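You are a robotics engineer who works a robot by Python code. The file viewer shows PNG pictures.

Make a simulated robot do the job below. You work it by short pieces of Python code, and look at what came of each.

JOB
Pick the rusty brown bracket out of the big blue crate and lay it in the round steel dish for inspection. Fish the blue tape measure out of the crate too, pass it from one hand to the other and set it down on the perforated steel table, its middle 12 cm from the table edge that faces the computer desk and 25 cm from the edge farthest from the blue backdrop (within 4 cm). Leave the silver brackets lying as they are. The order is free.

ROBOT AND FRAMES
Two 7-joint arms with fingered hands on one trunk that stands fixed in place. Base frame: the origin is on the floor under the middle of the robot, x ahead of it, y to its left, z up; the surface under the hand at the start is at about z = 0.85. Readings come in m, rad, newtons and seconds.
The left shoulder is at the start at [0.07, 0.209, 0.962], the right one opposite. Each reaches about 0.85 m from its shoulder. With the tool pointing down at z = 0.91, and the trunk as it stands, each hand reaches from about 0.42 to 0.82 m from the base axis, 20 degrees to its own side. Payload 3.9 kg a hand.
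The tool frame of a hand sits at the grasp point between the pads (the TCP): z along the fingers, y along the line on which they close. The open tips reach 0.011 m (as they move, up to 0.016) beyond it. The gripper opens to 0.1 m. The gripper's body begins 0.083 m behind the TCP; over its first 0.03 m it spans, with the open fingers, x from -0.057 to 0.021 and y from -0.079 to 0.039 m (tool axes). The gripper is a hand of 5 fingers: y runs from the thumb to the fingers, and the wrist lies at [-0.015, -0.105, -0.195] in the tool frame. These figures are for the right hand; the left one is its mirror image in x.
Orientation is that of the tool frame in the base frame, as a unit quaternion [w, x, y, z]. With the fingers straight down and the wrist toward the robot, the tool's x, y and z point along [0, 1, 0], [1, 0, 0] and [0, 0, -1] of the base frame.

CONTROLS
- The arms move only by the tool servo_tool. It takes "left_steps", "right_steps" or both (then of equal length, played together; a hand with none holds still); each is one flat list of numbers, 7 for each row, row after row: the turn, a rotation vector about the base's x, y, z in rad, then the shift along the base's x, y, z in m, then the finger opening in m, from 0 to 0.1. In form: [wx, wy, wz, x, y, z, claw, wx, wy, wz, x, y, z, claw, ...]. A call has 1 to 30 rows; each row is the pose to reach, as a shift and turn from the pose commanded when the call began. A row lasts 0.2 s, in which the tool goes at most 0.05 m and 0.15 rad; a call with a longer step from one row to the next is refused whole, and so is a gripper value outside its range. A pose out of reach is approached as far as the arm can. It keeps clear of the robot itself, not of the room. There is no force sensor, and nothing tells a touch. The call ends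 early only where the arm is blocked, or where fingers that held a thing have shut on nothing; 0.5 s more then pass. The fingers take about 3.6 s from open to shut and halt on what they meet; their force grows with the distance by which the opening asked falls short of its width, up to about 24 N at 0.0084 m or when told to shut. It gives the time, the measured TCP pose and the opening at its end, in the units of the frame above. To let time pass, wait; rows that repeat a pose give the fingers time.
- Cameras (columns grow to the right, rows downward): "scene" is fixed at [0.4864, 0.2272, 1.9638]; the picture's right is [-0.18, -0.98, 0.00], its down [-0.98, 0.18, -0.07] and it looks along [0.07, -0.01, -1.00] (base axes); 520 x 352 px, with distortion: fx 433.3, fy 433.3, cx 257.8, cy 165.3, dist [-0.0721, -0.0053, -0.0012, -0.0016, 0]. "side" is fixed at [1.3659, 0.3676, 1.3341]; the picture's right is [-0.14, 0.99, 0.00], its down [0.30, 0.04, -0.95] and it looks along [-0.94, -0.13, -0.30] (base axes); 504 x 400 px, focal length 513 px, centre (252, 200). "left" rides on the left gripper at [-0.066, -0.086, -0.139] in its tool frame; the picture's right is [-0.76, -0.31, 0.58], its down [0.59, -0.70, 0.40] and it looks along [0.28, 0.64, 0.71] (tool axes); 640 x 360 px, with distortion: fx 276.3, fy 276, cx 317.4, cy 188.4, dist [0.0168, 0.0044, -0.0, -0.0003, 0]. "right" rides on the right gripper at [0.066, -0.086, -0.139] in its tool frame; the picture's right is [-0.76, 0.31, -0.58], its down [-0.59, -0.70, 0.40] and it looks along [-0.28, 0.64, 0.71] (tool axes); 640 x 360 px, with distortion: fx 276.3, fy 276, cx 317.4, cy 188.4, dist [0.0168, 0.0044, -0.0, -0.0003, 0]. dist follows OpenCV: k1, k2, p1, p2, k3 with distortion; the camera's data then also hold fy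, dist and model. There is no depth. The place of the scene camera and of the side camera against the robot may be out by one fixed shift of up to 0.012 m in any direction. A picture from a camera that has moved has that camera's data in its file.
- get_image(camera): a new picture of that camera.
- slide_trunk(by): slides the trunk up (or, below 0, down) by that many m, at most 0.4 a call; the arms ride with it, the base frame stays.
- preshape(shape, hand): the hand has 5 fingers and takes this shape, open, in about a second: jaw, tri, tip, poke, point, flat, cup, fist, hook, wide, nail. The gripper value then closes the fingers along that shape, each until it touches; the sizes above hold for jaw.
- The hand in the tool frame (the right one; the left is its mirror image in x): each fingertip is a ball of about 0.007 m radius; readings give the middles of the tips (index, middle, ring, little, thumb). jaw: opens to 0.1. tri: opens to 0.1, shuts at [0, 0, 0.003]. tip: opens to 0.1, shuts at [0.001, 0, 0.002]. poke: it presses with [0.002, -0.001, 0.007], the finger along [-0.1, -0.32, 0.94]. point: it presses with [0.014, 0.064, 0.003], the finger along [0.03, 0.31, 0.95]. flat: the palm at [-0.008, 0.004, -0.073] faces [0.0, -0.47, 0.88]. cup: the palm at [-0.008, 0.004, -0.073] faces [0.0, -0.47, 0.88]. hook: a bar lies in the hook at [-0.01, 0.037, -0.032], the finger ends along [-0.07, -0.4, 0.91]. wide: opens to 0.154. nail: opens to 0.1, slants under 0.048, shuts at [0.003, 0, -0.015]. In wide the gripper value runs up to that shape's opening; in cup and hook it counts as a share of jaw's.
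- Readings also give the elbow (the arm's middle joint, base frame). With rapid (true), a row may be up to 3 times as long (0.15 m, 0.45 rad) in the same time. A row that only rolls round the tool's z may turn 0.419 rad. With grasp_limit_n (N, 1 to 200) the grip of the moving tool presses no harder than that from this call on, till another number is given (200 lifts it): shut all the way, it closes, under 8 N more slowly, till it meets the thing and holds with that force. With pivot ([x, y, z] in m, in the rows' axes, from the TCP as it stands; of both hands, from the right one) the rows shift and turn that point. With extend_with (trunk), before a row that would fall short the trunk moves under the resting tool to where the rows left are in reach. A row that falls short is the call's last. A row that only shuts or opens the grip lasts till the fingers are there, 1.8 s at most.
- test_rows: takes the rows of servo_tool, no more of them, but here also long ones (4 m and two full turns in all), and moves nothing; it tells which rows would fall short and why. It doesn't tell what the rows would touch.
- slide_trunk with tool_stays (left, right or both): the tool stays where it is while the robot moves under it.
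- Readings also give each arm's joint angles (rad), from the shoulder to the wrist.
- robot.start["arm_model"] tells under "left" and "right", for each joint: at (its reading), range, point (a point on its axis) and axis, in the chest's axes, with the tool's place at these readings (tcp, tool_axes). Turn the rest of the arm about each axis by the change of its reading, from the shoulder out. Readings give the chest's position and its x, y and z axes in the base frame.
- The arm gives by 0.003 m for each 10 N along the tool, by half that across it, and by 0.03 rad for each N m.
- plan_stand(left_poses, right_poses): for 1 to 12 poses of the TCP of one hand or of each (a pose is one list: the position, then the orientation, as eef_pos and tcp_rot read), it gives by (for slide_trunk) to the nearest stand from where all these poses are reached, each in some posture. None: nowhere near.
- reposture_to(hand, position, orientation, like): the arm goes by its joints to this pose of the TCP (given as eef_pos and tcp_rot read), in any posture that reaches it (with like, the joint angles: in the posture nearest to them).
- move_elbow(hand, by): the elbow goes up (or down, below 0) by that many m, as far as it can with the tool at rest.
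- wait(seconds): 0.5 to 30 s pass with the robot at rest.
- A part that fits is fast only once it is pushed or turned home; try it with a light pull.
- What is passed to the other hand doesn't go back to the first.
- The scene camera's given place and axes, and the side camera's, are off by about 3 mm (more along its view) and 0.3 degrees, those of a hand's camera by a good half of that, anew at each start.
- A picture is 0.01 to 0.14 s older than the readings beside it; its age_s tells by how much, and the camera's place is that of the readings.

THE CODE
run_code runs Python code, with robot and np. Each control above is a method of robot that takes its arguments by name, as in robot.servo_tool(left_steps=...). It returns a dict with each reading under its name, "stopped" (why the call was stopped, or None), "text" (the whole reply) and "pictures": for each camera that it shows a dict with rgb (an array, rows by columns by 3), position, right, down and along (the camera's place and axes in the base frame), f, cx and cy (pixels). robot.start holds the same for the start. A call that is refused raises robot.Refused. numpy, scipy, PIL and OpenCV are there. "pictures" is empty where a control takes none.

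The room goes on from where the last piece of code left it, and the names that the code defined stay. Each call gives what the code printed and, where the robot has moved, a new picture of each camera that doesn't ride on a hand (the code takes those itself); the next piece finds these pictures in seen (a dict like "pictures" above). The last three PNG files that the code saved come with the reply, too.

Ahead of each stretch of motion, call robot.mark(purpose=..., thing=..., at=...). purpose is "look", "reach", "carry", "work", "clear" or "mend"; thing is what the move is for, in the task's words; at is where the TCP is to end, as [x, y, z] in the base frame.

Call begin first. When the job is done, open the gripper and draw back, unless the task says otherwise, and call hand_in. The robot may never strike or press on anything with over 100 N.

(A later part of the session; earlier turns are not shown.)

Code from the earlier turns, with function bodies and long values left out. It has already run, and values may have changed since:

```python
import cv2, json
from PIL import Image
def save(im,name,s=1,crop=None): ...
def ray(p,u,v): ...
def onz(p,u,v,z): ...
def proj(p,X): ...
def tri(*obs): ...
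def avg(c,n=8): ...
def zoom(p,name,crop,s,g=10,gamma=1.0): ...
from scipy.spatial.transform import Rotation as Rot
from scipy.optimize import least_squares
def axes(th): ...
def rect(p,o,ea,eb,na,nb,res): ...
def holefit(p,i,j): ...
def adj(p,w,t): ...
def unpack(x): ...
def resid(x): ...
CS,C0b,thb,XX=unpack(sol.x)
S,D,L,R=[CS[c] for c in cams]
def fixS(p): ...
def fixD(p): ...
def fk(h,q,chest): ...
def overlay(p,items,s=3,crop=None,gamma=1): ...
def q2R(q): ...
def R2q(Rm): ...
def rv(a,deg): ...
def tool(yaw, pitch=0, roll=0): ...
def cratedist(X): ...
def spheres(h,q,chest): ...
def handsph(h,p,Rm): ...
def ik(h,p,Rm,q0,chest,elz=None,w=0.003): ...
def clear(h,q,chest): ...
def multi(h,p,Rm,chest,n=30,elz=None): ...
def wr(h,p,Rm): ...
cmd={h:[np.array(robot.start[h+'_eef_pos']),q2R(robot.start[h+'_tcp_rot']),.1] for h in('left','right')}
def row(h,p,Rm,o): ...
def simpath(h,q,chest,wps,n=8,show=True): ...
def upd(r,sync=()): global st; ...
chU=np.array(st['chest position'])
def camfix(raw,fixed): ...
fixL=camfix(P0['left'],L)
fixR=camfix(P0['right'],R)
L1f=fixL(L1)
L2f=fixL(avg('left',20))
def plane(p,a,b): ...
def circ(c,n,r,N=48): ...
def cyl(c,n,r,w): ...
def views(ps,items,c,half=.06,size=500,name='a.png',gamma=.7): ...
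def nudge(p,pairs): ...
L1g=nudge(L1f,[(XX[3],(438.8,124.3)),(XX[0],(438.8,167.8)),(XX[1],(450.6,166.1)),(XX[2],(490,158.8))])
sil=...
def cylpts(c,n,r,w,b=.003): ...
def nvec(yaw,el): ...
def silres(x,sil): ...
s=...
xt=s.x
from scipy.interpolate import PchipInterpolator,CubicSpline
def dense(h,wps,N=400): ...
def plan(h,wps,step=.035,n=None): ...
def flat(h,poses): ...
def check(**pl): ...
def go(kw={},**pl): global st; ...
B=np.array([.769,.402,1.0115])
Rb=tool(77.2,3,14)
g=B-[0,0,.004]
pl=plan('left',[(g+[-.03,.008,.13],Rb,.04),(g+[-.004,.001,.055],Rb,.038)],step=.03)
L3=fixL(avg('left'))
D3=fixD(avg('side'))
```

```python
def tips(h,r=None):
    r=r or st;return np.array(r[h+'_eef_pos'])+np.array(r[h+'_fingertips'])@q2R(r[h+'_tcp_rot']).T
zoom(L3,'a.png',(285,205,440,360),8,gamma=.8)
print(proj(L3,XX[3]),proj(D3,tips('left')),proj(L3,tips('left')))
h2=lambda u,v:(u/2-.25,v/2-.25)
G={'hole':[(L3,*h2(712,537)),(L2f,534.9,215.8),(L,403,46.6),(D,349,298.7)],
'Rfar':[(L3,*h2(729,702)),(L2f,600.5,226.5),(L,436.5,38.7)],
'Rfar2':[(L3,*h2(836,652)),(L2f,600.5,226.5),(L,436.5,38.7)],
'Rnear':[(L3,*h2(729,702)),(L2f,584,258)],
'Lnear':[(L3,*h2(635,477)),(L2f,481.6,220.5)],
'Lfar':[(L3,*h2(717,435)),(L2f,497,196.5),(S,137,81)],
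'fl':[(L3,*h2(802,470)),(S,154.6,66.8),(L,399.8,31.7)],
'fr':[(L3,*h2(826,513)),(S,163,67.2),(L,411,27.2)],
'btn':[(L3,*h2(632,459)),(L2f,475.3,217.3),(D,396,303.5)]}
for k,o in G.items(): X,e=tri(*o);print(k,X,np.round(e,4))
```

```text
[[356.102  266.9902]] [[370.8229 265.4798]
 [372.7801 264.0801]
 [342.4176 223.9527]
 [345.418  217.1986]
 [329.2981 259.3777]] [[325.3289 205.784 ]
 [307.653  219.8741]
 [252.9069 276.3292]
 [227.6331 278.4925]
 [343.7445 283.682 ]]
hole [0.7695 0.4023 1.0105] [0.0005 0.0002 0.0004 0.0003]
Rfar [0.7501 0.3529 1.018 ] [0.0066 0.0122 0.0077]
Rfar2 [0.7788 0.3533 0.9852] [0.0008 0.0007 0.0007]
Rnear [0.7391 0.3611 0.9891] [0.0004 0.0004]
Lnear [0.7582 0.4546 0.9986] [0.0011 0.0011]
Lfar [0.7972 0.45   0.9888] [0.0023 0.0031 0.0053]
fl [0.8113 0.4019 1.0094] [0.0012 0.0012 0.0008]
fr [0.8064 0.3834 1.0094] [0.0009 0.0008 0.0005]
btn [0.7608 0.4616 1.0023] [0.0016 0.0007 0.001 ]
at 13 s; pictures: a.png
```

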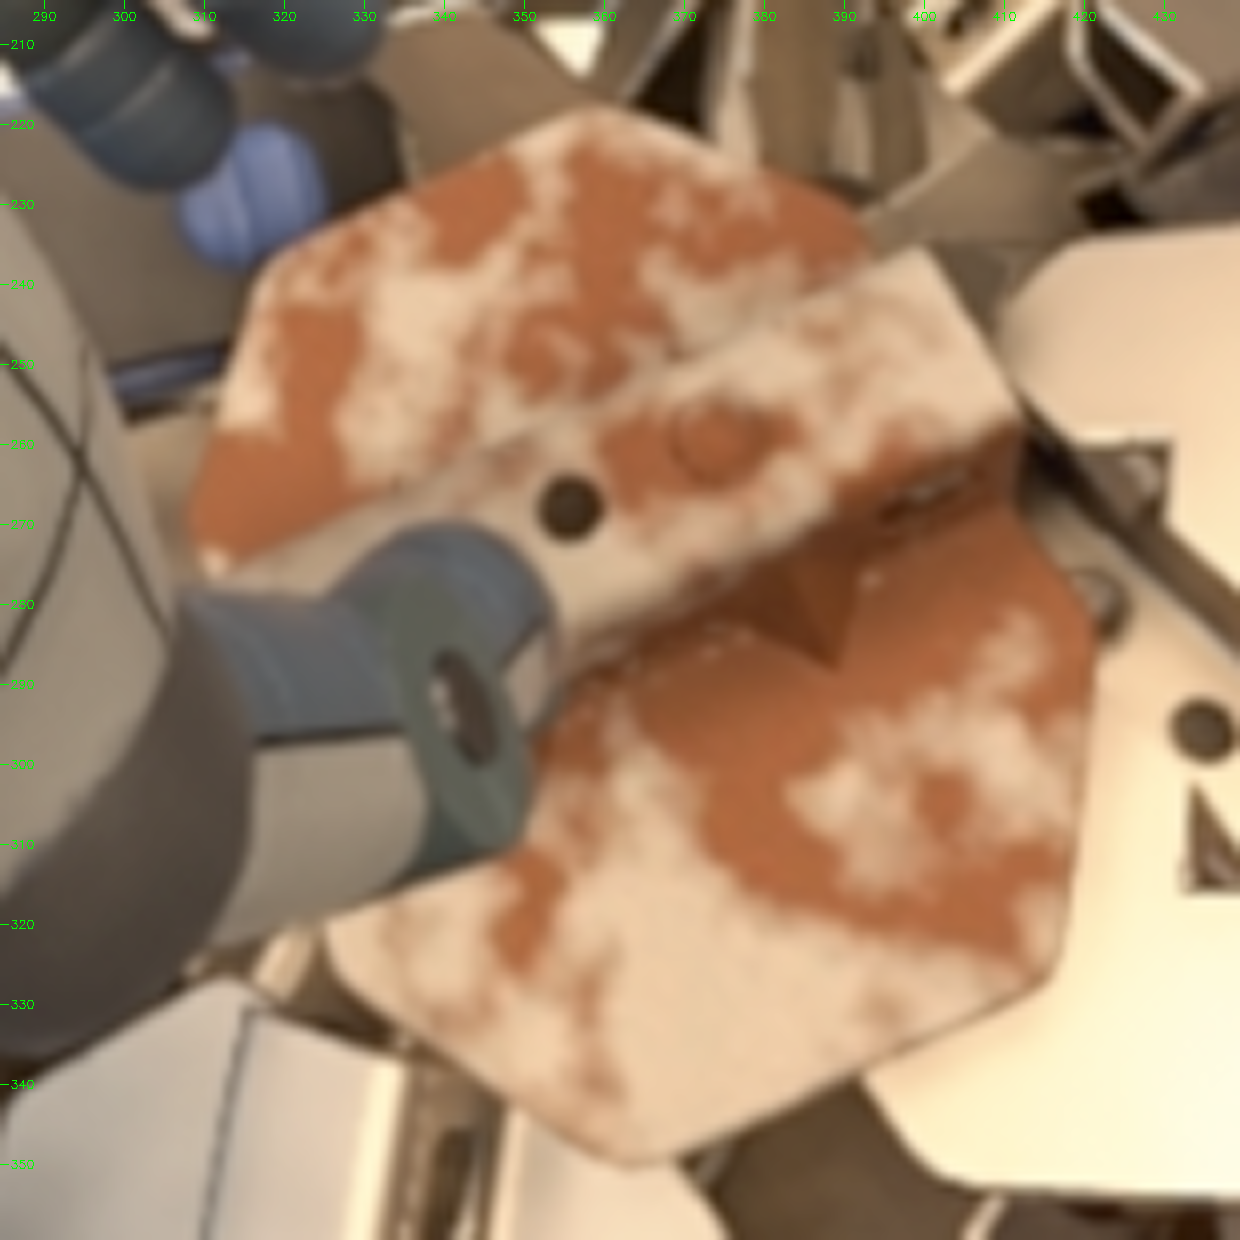

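```python
g=np.array([.7688,.4033,1.0066])
pl=plan('left',[(g,Rb,.034)],step=.02)
go(left=pl)
if st['stopped'] is None and np.linalg.norm(np.array(st['left_eef_pos'])-g)<.003:
    go({'grasp_limit_n':16},left=[(g,Rb,0.)])
L4=fixL(avg('left'));D4=fixD(avg('side'))
save(L4['rgb'],'l.png',2);zoom(D4,'b.png',(170,80,470,330),4,g=20,gamma=.7)
```

```text
t 14.5 stopped None chest [-0.0004, 0.0, 1.1931]
left [0.7687, 0.4028, 1.0061] err [-0.0001 -0.0005 -0.0005] [-0.0022  0.0003 -0.0027] open 0.034 
 q [1.752, 0.335, 0.74, 0.478, -1.143, -1.306, 2.019] elbow [0.3484, 0.2848, 1.2212] 
 tips [[-0.0087, 0.0243, 0.0037], [0.0093, 0.023, 0.0031], [0.0243, -0.0172, -0.0409], [0.0331, -0.0158, -0.0495], [0.0, -0.0256, 0.003]]
["left joints allow a turn about the tool's z of: [1.047, 0.0]"]
t 16.4 stopped None chest [-0.0004, 0.0001, 1.193]
left [0.7687, 0.403, 1.006] err [-0.0001 -0.0003 -0.0006] [-0.0022  0.0003 -0.0027] open 0.0123 
 q [1.754, 0.335, 0.74, 0.48, -1.145, -1.304, 2.019] elbow [0.3483, 0.2859, 1.2244] 
 tips [[-0.008, 0.0119, 0.0022], [0.0088, 0.0118, 0.0035], [0.023, -0.0189, -0.0466], [0.0303, -0.0184, -0.0572], [0.0004, -0.0176, 0.0025]]
["left joints allow a turn about the tool's z of: [1.047, 0.0]"]
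at 17 s; pictures: scene, side, l.png, b.png
```

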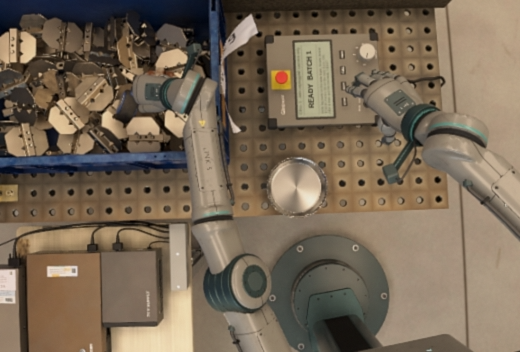

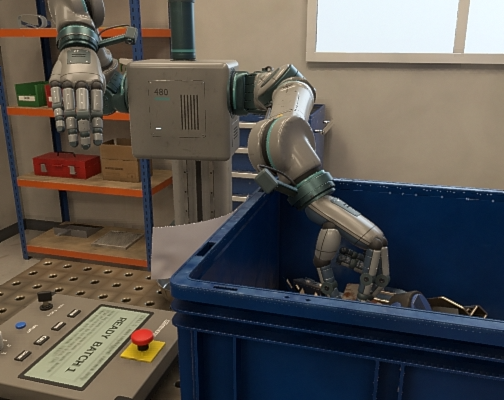

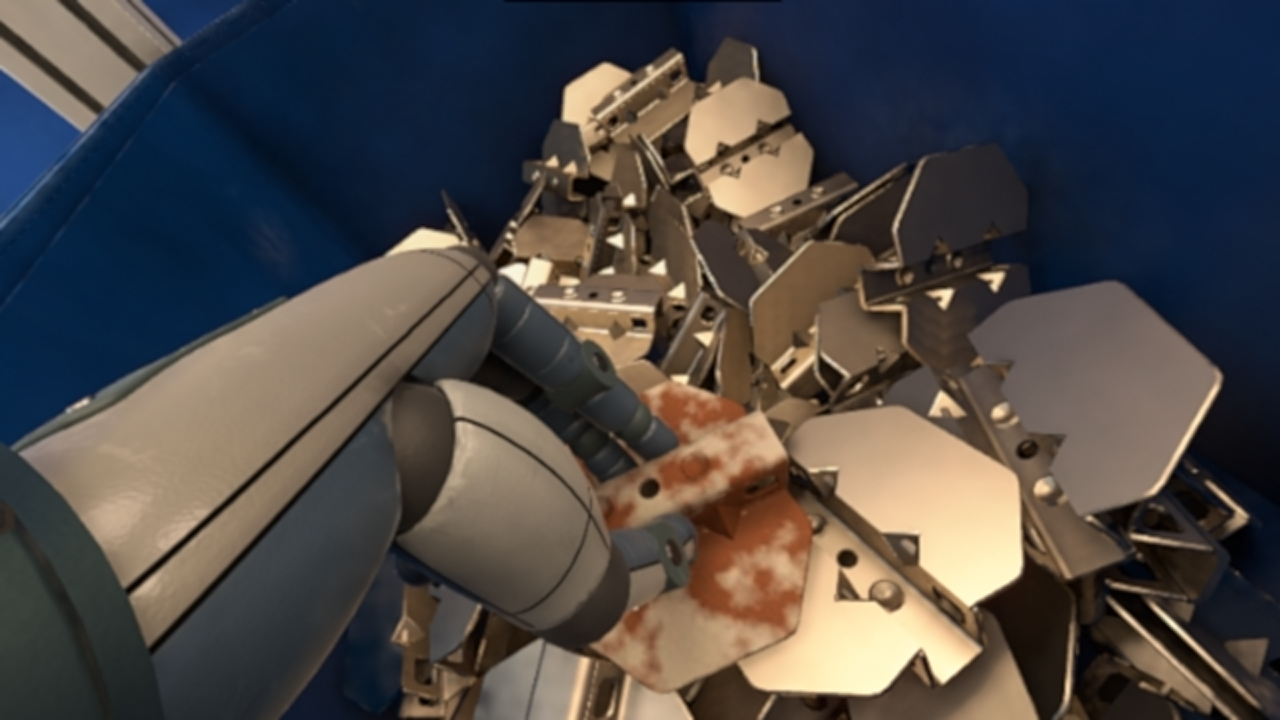

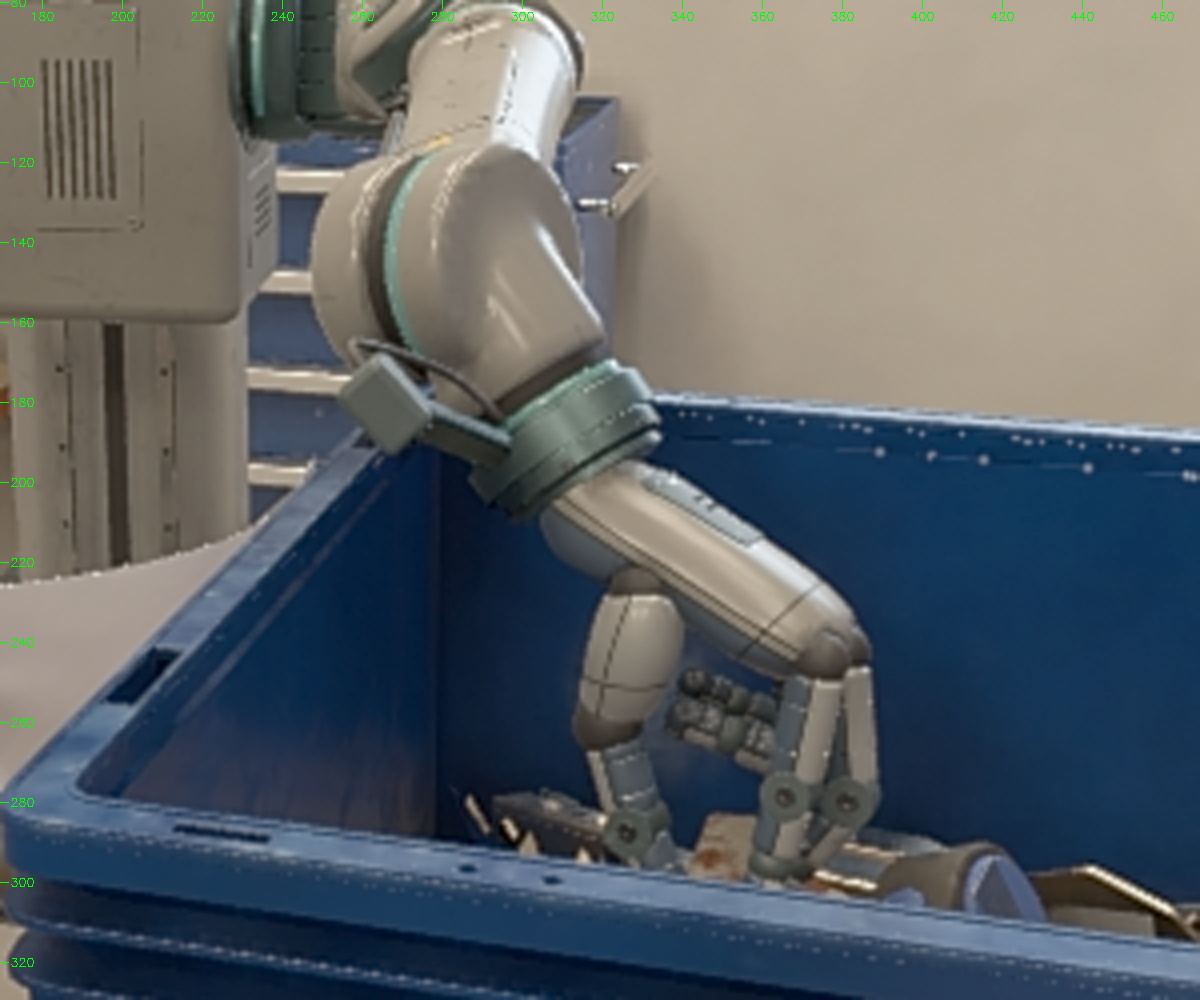

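```python
DC=onz(S,295.8,188,.851);print('dish',DC)
robot.mark(purpose='carry',thing='rusty brown bracket',at=[float(DC[0]),float(DC[1]),.87])
go(left=plan('left',[(g+[0,.002,.025],Rb,0),(g+[-.008,.002,.075],Rb,0)],step=.016))
L5=fixL(avg('left'));D5=fixD(avg('side'));R5=fixR(avg('right'))
save(L5['rgb'],'l.png',2);zoom(D5,'b.png',(270,190,450,325),7,g=10,gamma=.7)
it=[(circ(DC,[0,0,1],.063),(0,255,0))]+[(circ(DC+[0,0,hh],[0,0,1],.075),c) for hh,c in[(.02,(255,0,0)),(.03,(0,0,255))]]
views([S,R5,L1g],it,DC,half=.11,size=520,gamma=1)
```

```text
dish [0.4893 0.1271 0.851 ]
t 18.4 stopped None chest [-0.0001, 0.0001, 1.1927]
left [0.7602, 0.4046, 1.0816] err [-0.0006 -0.0007  0.    ] [-0.0022  0.0003 -0.0027] open 0.0136 
 q [1.899, 0.386, 0.791, 0.565, -1.138, -1.435, 2.019] elbow [0.337, 0.2961, 1.2613] 
 tips [[-0.0083, 0.0111, 0.0032], [0.0079, 0.0124, 0.0041], [0.024, -0.0198, -0.0549], [0.0307, -0.0167, -0.0634], [0.0004, -0.0176, 0.0025]]
["left joints allow a turn about the tool's z of: [1.745, 0.0]"]
at 18 s; pictures: scene, side, l.png, b.png, a.png
```

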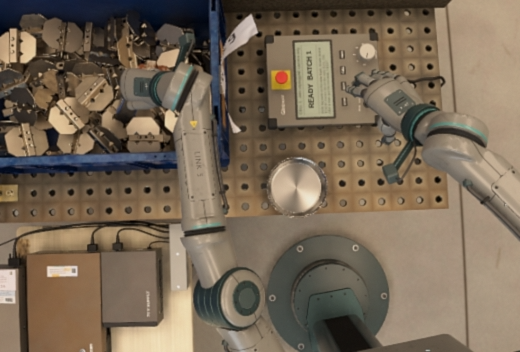

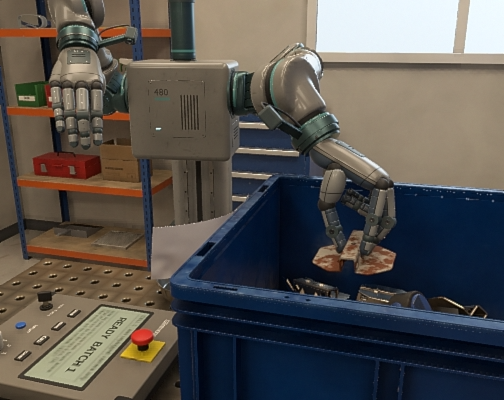

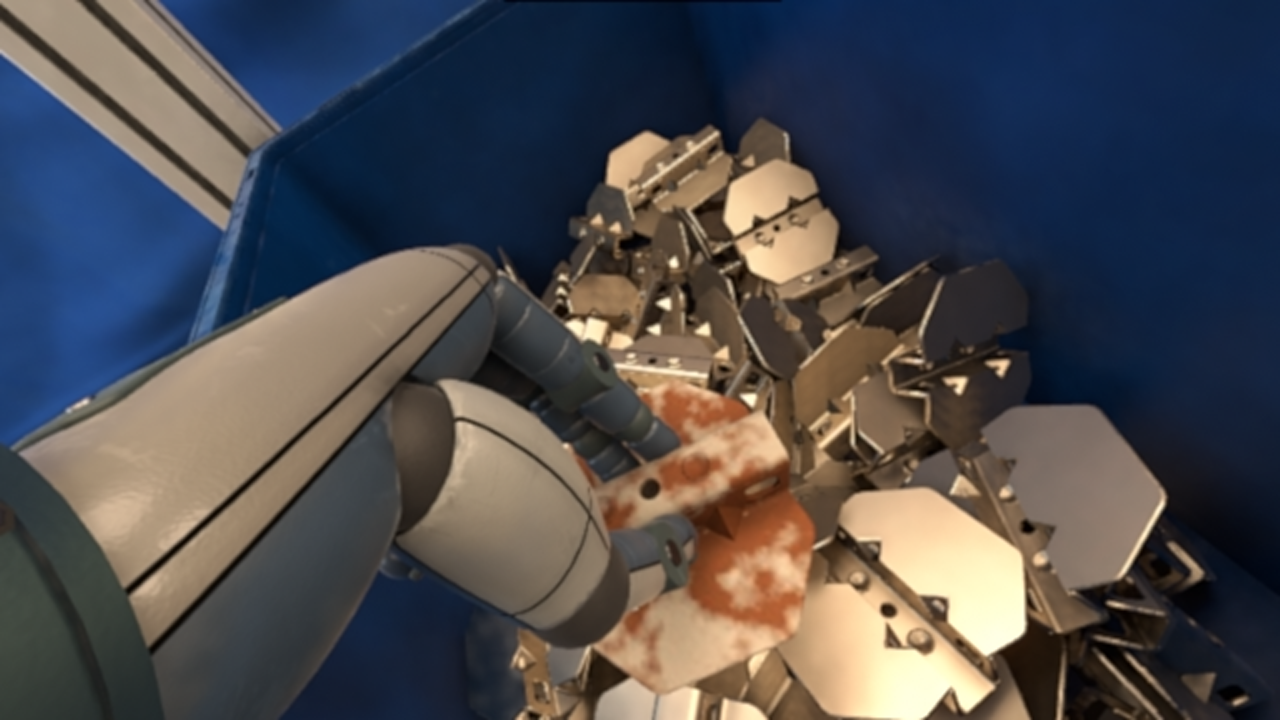

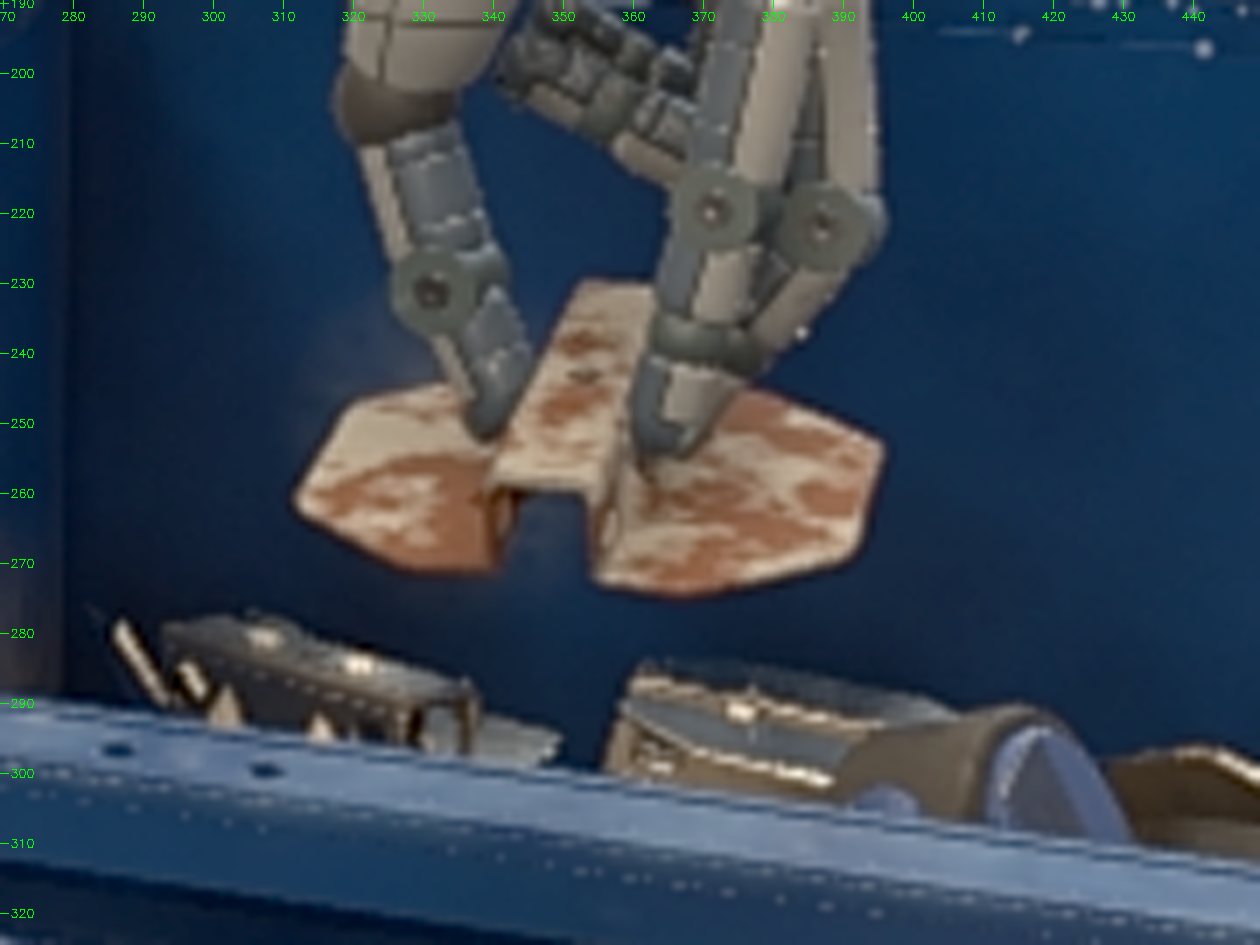

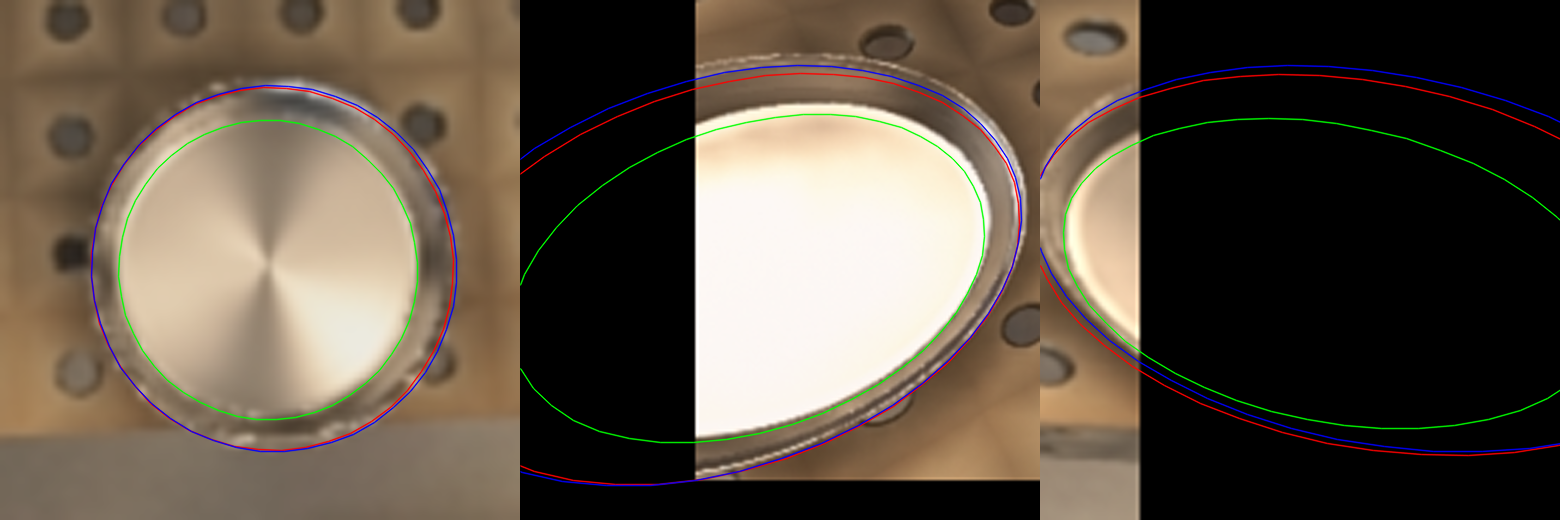

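```python
ob=[([0,0,1],D5,353,243.3),([0,0,1],L5,324.8,244),([1,-1,0],D5,311.5,261.5),([1,-1,0],L5,399,315),([-1,-1,0],D5,319.5,247),([-1,-1,0],L5,330,346),([1,1,0],D5,392.5,268.5),([1,1,0],L5,333,190),([-1,1,0],D5,396,253),([2,.19,1],L5,381,204.7),([2,-.19,1],L5,394.5,230),([2,.19,1],D5,354.5,259),([2,-.19,1],D5,340,258)]
def f(x):
    Rm=Rot.from_rotvec(x[3:6]).as_matrix();return np.ravel([proj(p,x[:3]+Rm@(np.array(m)*x[6:9]))[0]-[u,v] for m,p,u,v in ob])
s=least_squares(f,[.76,.4,1.066,0,0,-.22,.02,.05,.019],x_scale=[.001]*3+[.02]*3+[.001]*3);print(s.x,s.fun.round(1))
pT=np.array(st['left_eef_pos']);RT=q2R(st['left_tcp_rot']);Rbr=Rot.from_rotvec(s.x[3:6]).as_matrix()
b_p=RT.T@(s.x[:3]-pT);b_R=RT.T@Rbr;print(b_p,Rbr[:,2])
DC=np.array([.4905,.127,.853])
for yw in (-90,-75,-60):
    Rd=rv([0,0,1],yw)@b_R.T;pd=DC+[0,0,.002]-Rd@b_p;print(yw,pd)
    Rm1=rv([0,0,1],-25)@b_R.T;Rm2=rv([0,0,1],(yw-25)/2-8)@b_R.T
    pl=plan('left',[([.715,.385,1.17],Rm1,0),([.56,.235,1.175],Rm2,0),([.497,.145,1.06],Rd,0),(pd+[0,0,.04],Rd,0)],step=.035)
    check(left=pl);print('bracket clearance',min(cratedist(circ(p+Rm@b_p,[0,0,1],.055)).min() for p,Rm,o in pl))
```

```text
[ 0.7601  0.4062  1.0642  0.0861  0.0817 -0.2156  0.0205  0.0482  0.0185] [ 0.6  0.2  0.9  0.5  1.1  0.1 -1.   1.1  0.6 -0.1  0.5  0.9 -0.4 -0.8  2.  -0.  -0.4 -1.1 -1.1 -0.1 -0.1 -1.9  0.9  0.6 -0.2  0.5]
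[0.0047 0.0007 0.0168] [ 0.0716 -0.094   0.993 ]
-90 [0.4903 0.1281 0.8724]
every row is in reach
left fingertips at the last pose, as now bent (base frame): [[0.501, 0.119, 0.912], [0.502, 0.134, 0.906], [0.472, 0.168, 0.957], [0.475, 0.178, 0.962], [0.472, 0.127, 0.91]]
left 22 rows; end q [ 1.98  1.12  0.81  2.21 -2.1  -0.77  1.77] err 0.0 min clear ('palm', 0.064) end ('palm', 0.093)
bracket clearance 0.03588580527819772
-75 [0.49   0.128  0.8724]
every row is in reach
left fingertips at the last pose, as now bent (base frame): [[0.503, 0.122, 0.912], [0.5, 0.137, 0.906], [0.462, 0.162, 0.957], [0.462, 0.172, 0.962], [0.473, 0.123, 0.91]]
left 21 rows; end q [ 2.03  1.02  0.76  2.27 -2.18 -1.    2.27] err 0.0 min clear ('palm', 0.069) end ('palm', 0.098)
bracket clearance 0.03591687531317552
-60 [0.4897 0.1279 0.8724]
every row is in reach
left fingertips at the last pose, as now bent (base frame): [[0.503, 0.126, 0.912], [0.497, 0.139, 0.906], [0.454, 0.153, 0.957], [0.451, 0.164, 0.962], [0.474, 0.118, 0.91]]
left 21 rows; end q [ 2.09  0.85  0.7   2.29 -2.09 -1.22  2.71] err 0.0 min clear ('palm', 0.072) end ('palm', 0.105)
bracket clearance 0.03569822712699471
at 18 s; pictures: scene, side
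```

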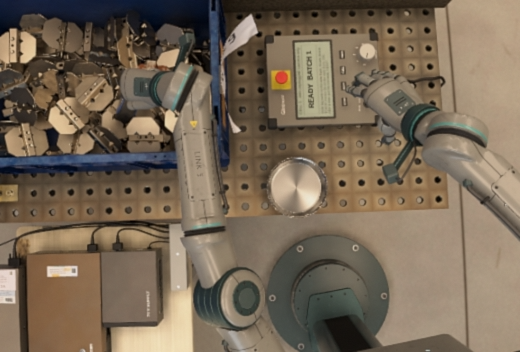

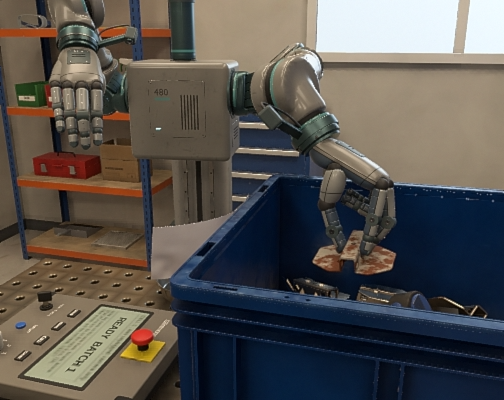

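```python
yw=-80;Rd=rv([0,0,1],yw)@b_R.T;pd=DC+[0,0,.001]-Rd@b_p
Rm1=rv([0,0,1],-25)@b_R.T;Rm2=rv([0,0,1],-58)@b_R.T
pl=plan('left',[([.715,.385,1.17],Rm1,0),([.56,.24,1.175],Rm2,0),([.497,.15,1.06],Rd,0),(pd+[0,0,.05],Rd,0),(pd+[0,0,.008],Rd,0)],step=.035)+[(pd+[0,0,.003],Rd,0),(pd,Rd,0)]
def mutual(A,Bs): return min((np.linalg.norm(a[1]-b[1])-a[2]-b[2],a[0],b[0]) for a in A for b in Bs)
rs=spheres('right',np.array(st['right_joint angles']),chU)
m=min(mutual(handsph('left',p,Rm)+[('wrist',wr('left',p,Rm),.055)],rs) for p,Rm,o in pl);print(m)
check(left=pl)
if m[0]>.03:
    go(left=pl)
    L6=fixL(avg('left'));R6=fixR(avg('right'));S6=fixS(avg('scene',16))
    save(L6['rgb'],'l.png',2);save(R6['rgb'],'r.png',2);zoom(S6,'a.png',(90,35,230,165),8,gamma=.7)
```

```text
(np.float64(0.08408003697831784), 'cam', 'cam')
every row is in reach
left fingertips at the last pose, as now bent (base frame): [[0.502, 0.121, 0.871], [0.501, 0.136, 0.865], [0.465, 0.164, 0.916], [0.466, 0.175, 0.921], [0.472, 0.124, 0.869]]
left 24 rows; end q [ 1.89  1.02  0.77  2.2  -2.34 -0.89  2.21] err 0.0 min clear ('palm', 0.063) end ('palm', 0.096)
t 23.5 stopped None chest [-0.0021, -0.0008, 1.1931]
left [0.4909, 0.1281, 0.8806] err [0.0008 0.     0.0092] [-0.0033 -0.0155 -0.002 ] open 0.0132 
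 q [1.93, 1.018, 0.749, 2.211, -2.339, -0.88, 2.213] elbow [0.236, 0.4447, 1.229] 
 tips [[-0.0083, 0.0111, 0.0032], [0.0074, 0.0109, 0.0027], [0.024, -0.0198, -0.0549], [0.0307, -0.0167, -0.0634], [-0.0009, -0.0177, 0.0032]]
["left joints allow a turn about the tool's z of: [2.967, -2.443]"]
at 24 s; pictures: scene, side, l.png, r.png, a.png
```

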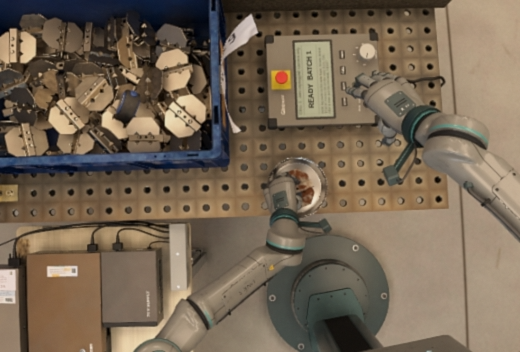

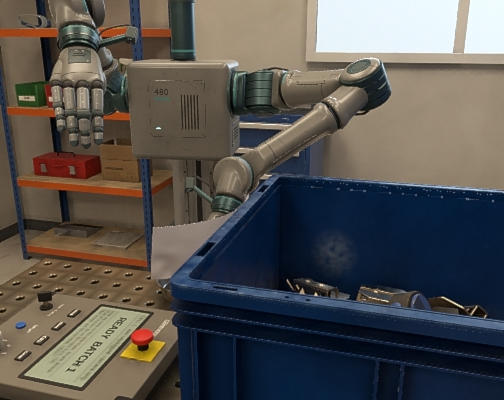

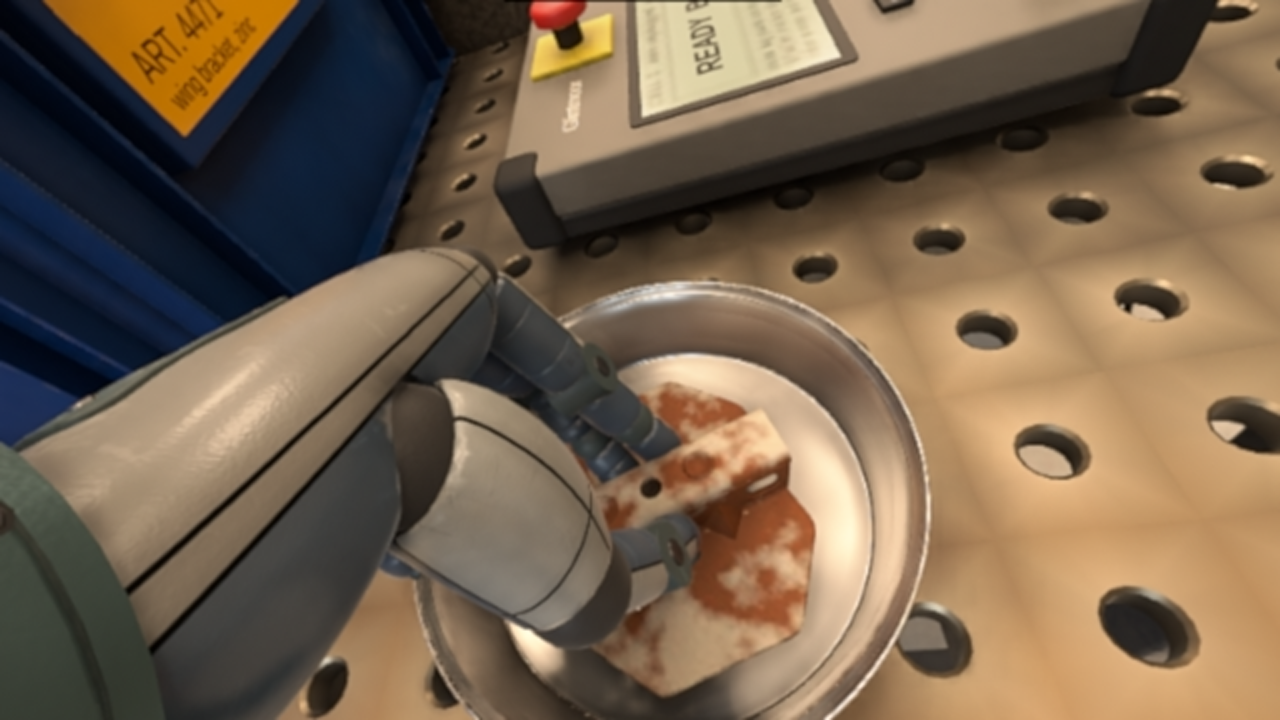

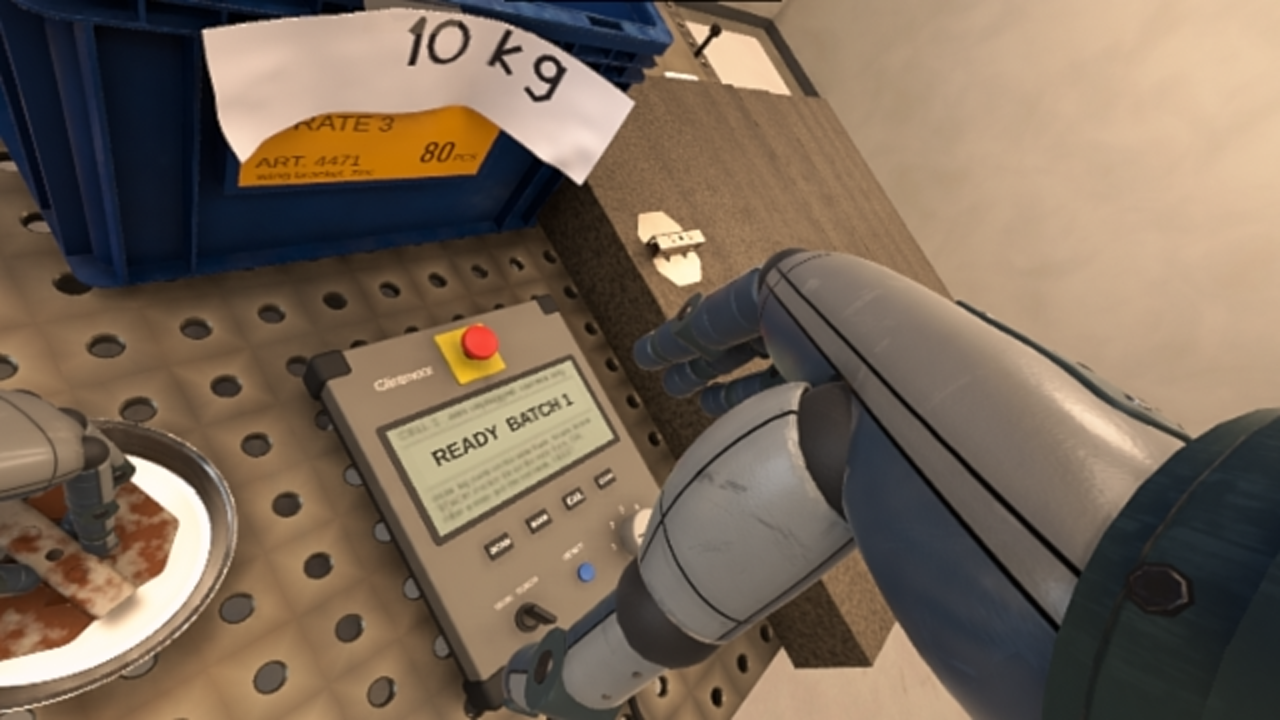

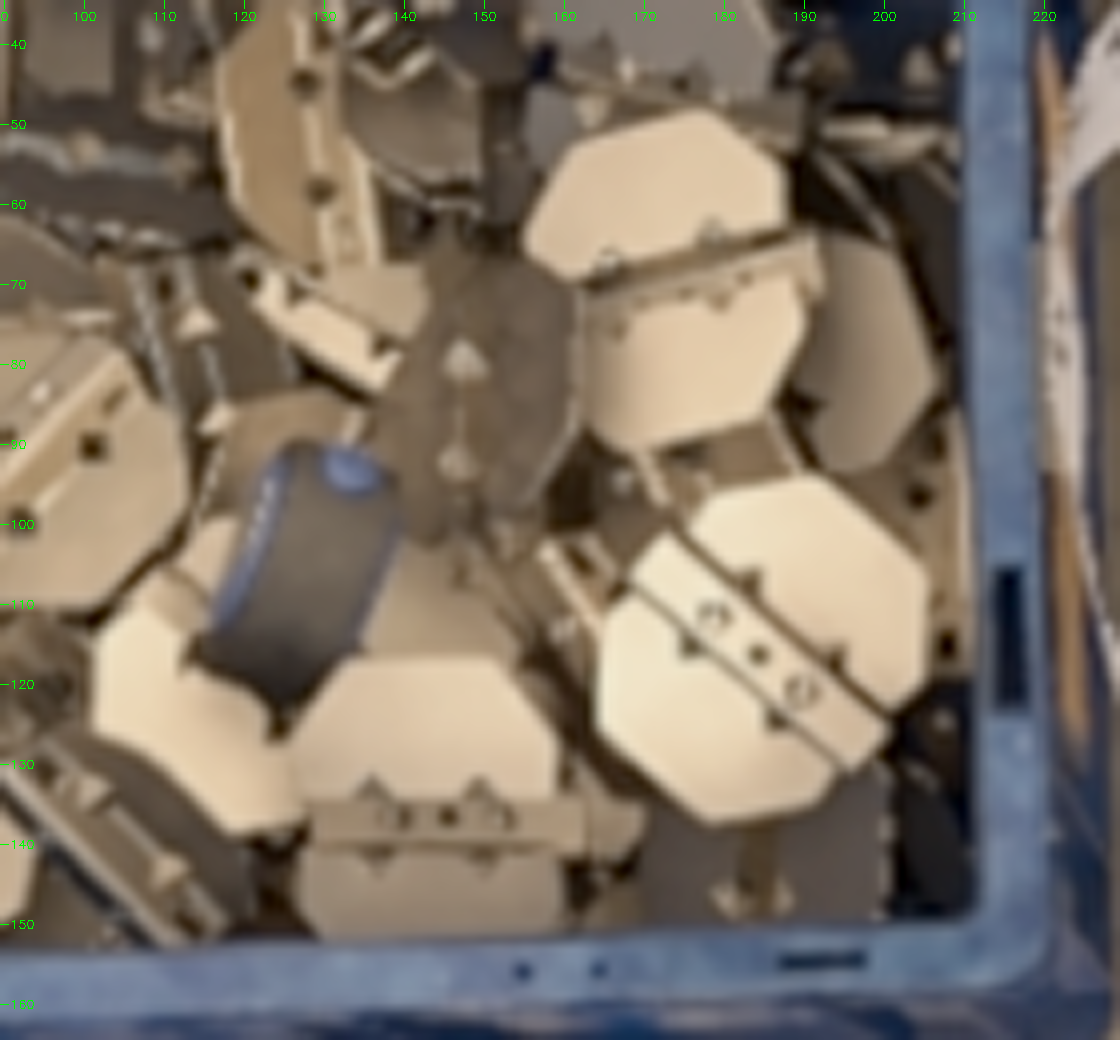

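```python
def cmdpose(h):
    import re,ast
    t=robot.test_rows(**{h+'_steps':[0,0,0,0,0,0,cmd[h][2]]})['text'];X=np.array(ast.literal_eval(t.split('(base frame): ')[-1].split('\n')[0]))
    return (X-np.array(st[h+'_fingertips'])@cmd[h][1].T).mean(0)
print('cmd',cmdpose('left'),cmd['left'][0])
for k,o in {'NfarR':[(S,151,116.3),(L2f,494,270),(L1g,434,158)],'NfarL':[(S,133.3,116.6),(L2f,460.3,255),(L1g,416.5,161)],'Nleft':[(S,125.5,127),(L2f,440,264.5),(L1g,410.5,168)],
 'Lb corner':[(S,101,118),(L2f,414.5,231.5),(L1g,386,166.5)],'Lb2':[(S,109,107),(L2f,426,229),(L1g,392,162.5)]}.items():
    X,e=tri(*o);print(k,X,np.round(e,4),proj(D,X))
    n=nvec(*xt[3:5]);d=X-xt[:3];print('   axial',d@n,'radial',np.linalg.norm(d-(d@n)*n))
zoom(fixD(avg('side',16)),'b.png',(340,272,470,322),12,g=5,gamma=.7)
zoom(L3,'c.png',(230,170,370,300),8,gamma=.6)
zoom(S6,'a.png',(95,72,170,142),15,g=5,gamma=.6)
```

```text
cmd [0.4899 0.1278 0.8713] [0.4901 0.1281 0.8714]
NfarR [0.7052 0.4328 0.9845] [0.0011 0.0012 0.0008] [[368.3479 294.4503]]
   axial -0.05387075510853227 radial 0.03705058974153645
NfarL [0.7121 0.472  0.985 ] [0.001  0.0009 0.0017] [[397.9667 298.3878]]
   axial -0.018134092544656706 radial 0.02975990843047125
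Nleft [0.6883 0.4862 1.0022] [0.003  0.0006 0.0036] [[407.2253 279.8404]]
   axial -0.008563204818847056 radial 0.06040371976007361
Lb corner [0.7286 0.5475 0.9781] [0.0041 0.004  0.0005] [[457.7336 312.8015]]
   axial 0.04871554673717428 radial 0.04053463510099401
Lb2 [0.7486 0.5362 0.9592] [0.0048 0.0041 0.0012] [[450.6343 332.926 ]]
   axial 0.03946964507549609 radial 0.035136416319524376
at 24 s; pictures: scene, side, b.png, c.png, a.png
```

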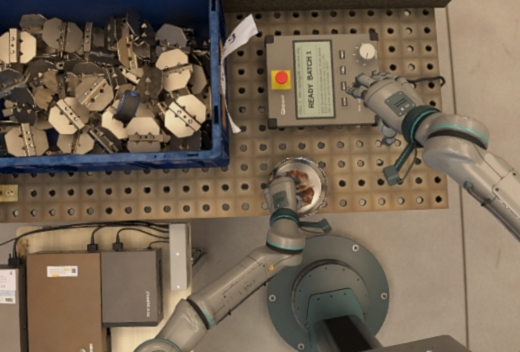

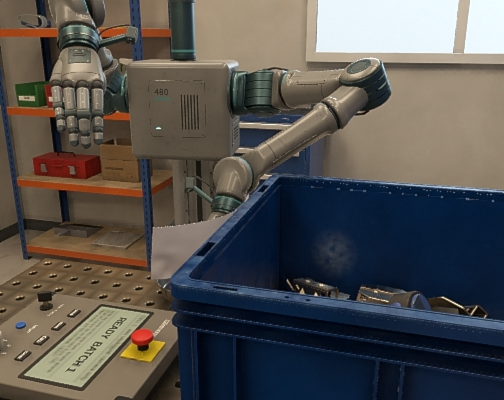

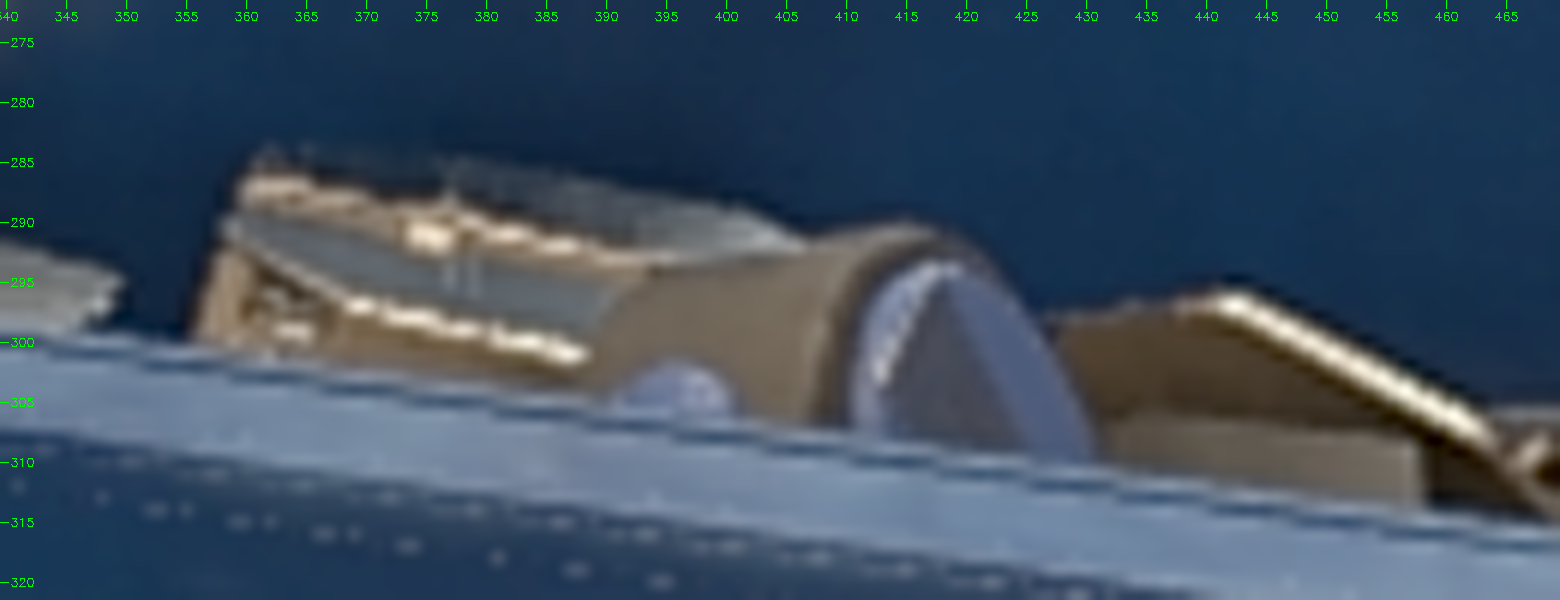

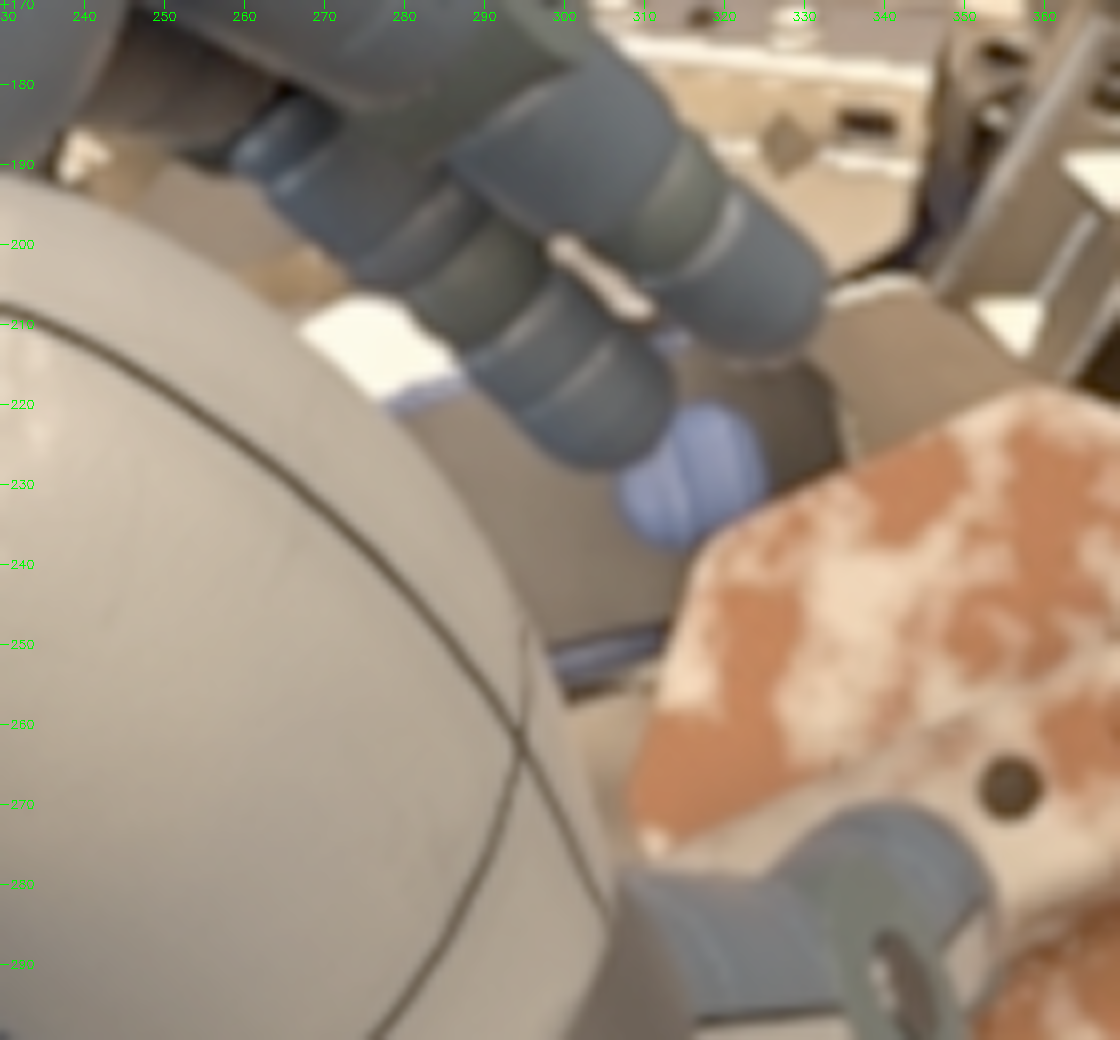

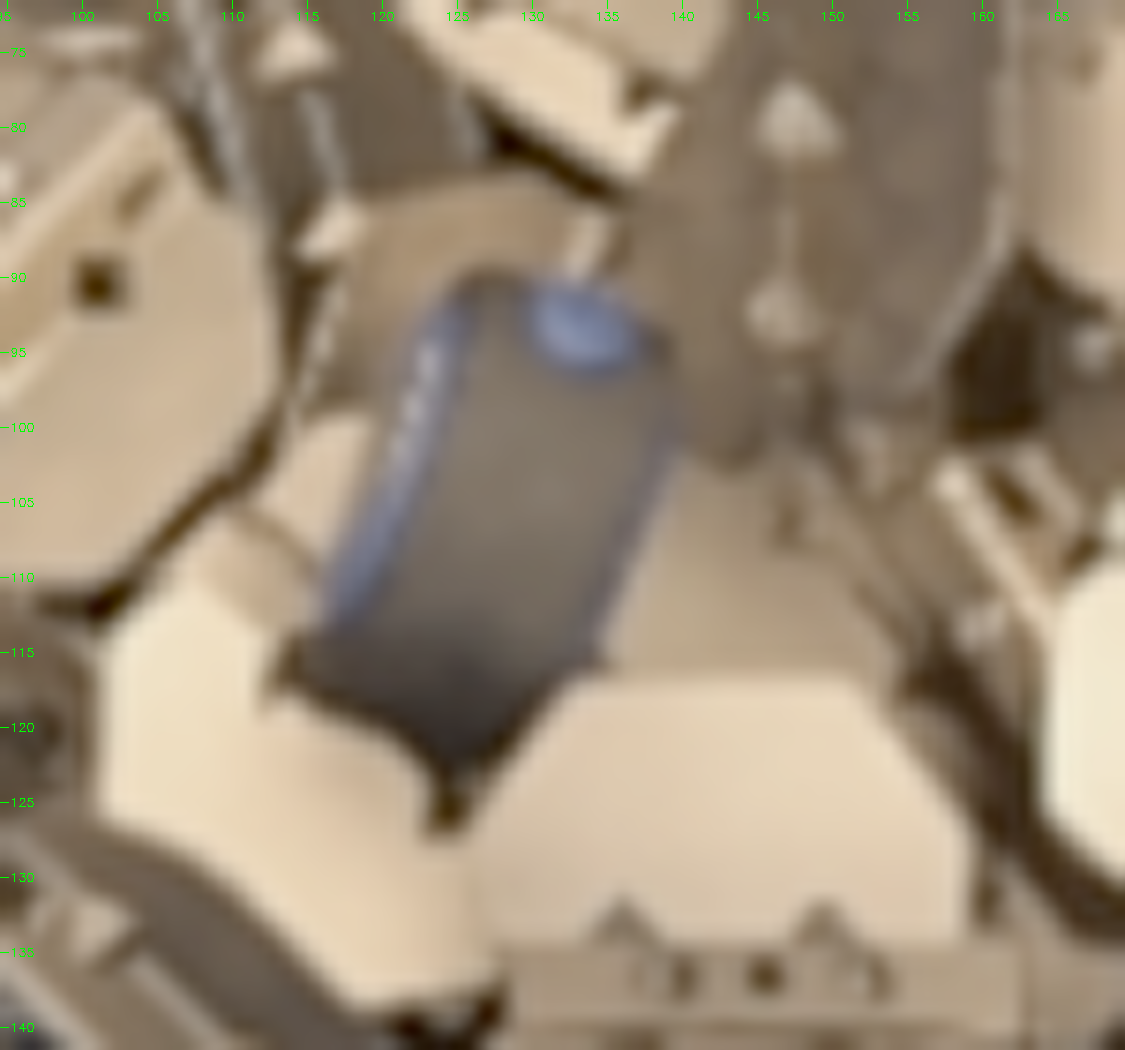

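```python
pr=pd+[0,0,.0085]
robot.mark(purpose='clear',thing='rusty brown bracket',at=list(pr+[0,.005,.07]))
go(left=[(pr,Rd,0),(pr,Rd,.034)])
n=nvec(np.radians(65),np.radians(23));u=np.array([0,0,1.])-n[2]*n;u/=np.linalg.norm(u)
ct=np.array([.7415,.485,.9725]);Rt=tool(65,10);gt=ct+.012*u-.003*Rt[:,2]+.002*Rt[:,1];print(gt)
pl=plan('left',[(pr+[0,.002,.05],Rd,.04),([.505,.17,1.07],tool(12,0,10),.058),([.58,.29,1.185],tool(35,3,5),.058),([.70,.435,1.15],tool(62,8),.058),(gt+.06*u,Rt,.058)],step=.038)
check(left=pl)
check(left=pl+[(gt+.03*u,Rt,.058),(gt,Rt,.058)])
print('tip clearance',min(cratedist(p+np.array([[0,.045,.005],[0,-.045,.005],[.04,.02,-.03]])@Rm.T).min() for p,Rm,o in pl))
save(avg('left')['rgb'],'l.png',2)
```

```text
t 25.2 stopped None chest [-0.0011, -0.001, 1.1926]
left [0.4904, 0.1271, 0.8806] err [ 0.0003 -0.001   0.0007] [ 0.0003 -0.0077 -0.0004] open 0.0351 
 q [1.939, 1.018, 0.747, 2.222, -2.32, -0.888, 2.211] elbow [0.2341, 0.4411, 1.2308] 
 tips [[-0.0082, 0.0229, 0.0035], [0.0091, 0.027, 0.0034], [0.0227, -0.0166, -0.0409], [0.0335, -0.0163, -0.0481], [0.0004, -0.0258, 0.0032]]
["left joints allow a turn about the tool's z of: [2.967, -2.443]"]
[0.7401 0.4821 0.9868]
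every row is in reach
left fingertips at the last pose, as now bent (base frame): [[0.747, 0.479, 1.042], [0.734, 0.489, 1.043], [0.699, 0.449, 1.08], [0.69, 0.453, 1.088], [0.72, 0.439, 1.035]]
left 21 rows; end q [ 1.91  0.5   0.71  0.73 -1.3  -1.35  1.81] err 0.0 min clear ('palm', 0.048) end ('palm', 0.048)
every row is in reach
left fingertips at the last pose, as now bent (base frame): [[0.757, 0.5, 0.987], [0.744, 0.511, 0.988], [0.709, 0.47, 1.024], [0.7, 0.474, 1.032], [0.73, 0.46, 0.98]]
left 23 rows; end q [ 1.72  0.44  0.73  0.5  -1.3  -1.23  1.7 ] err 0.0 min clear ('fore', 0.014) end ('fore', 0.014)
tip clearance 0.045474929210368845
at 25 s; pictures: scene, side, l.png
```

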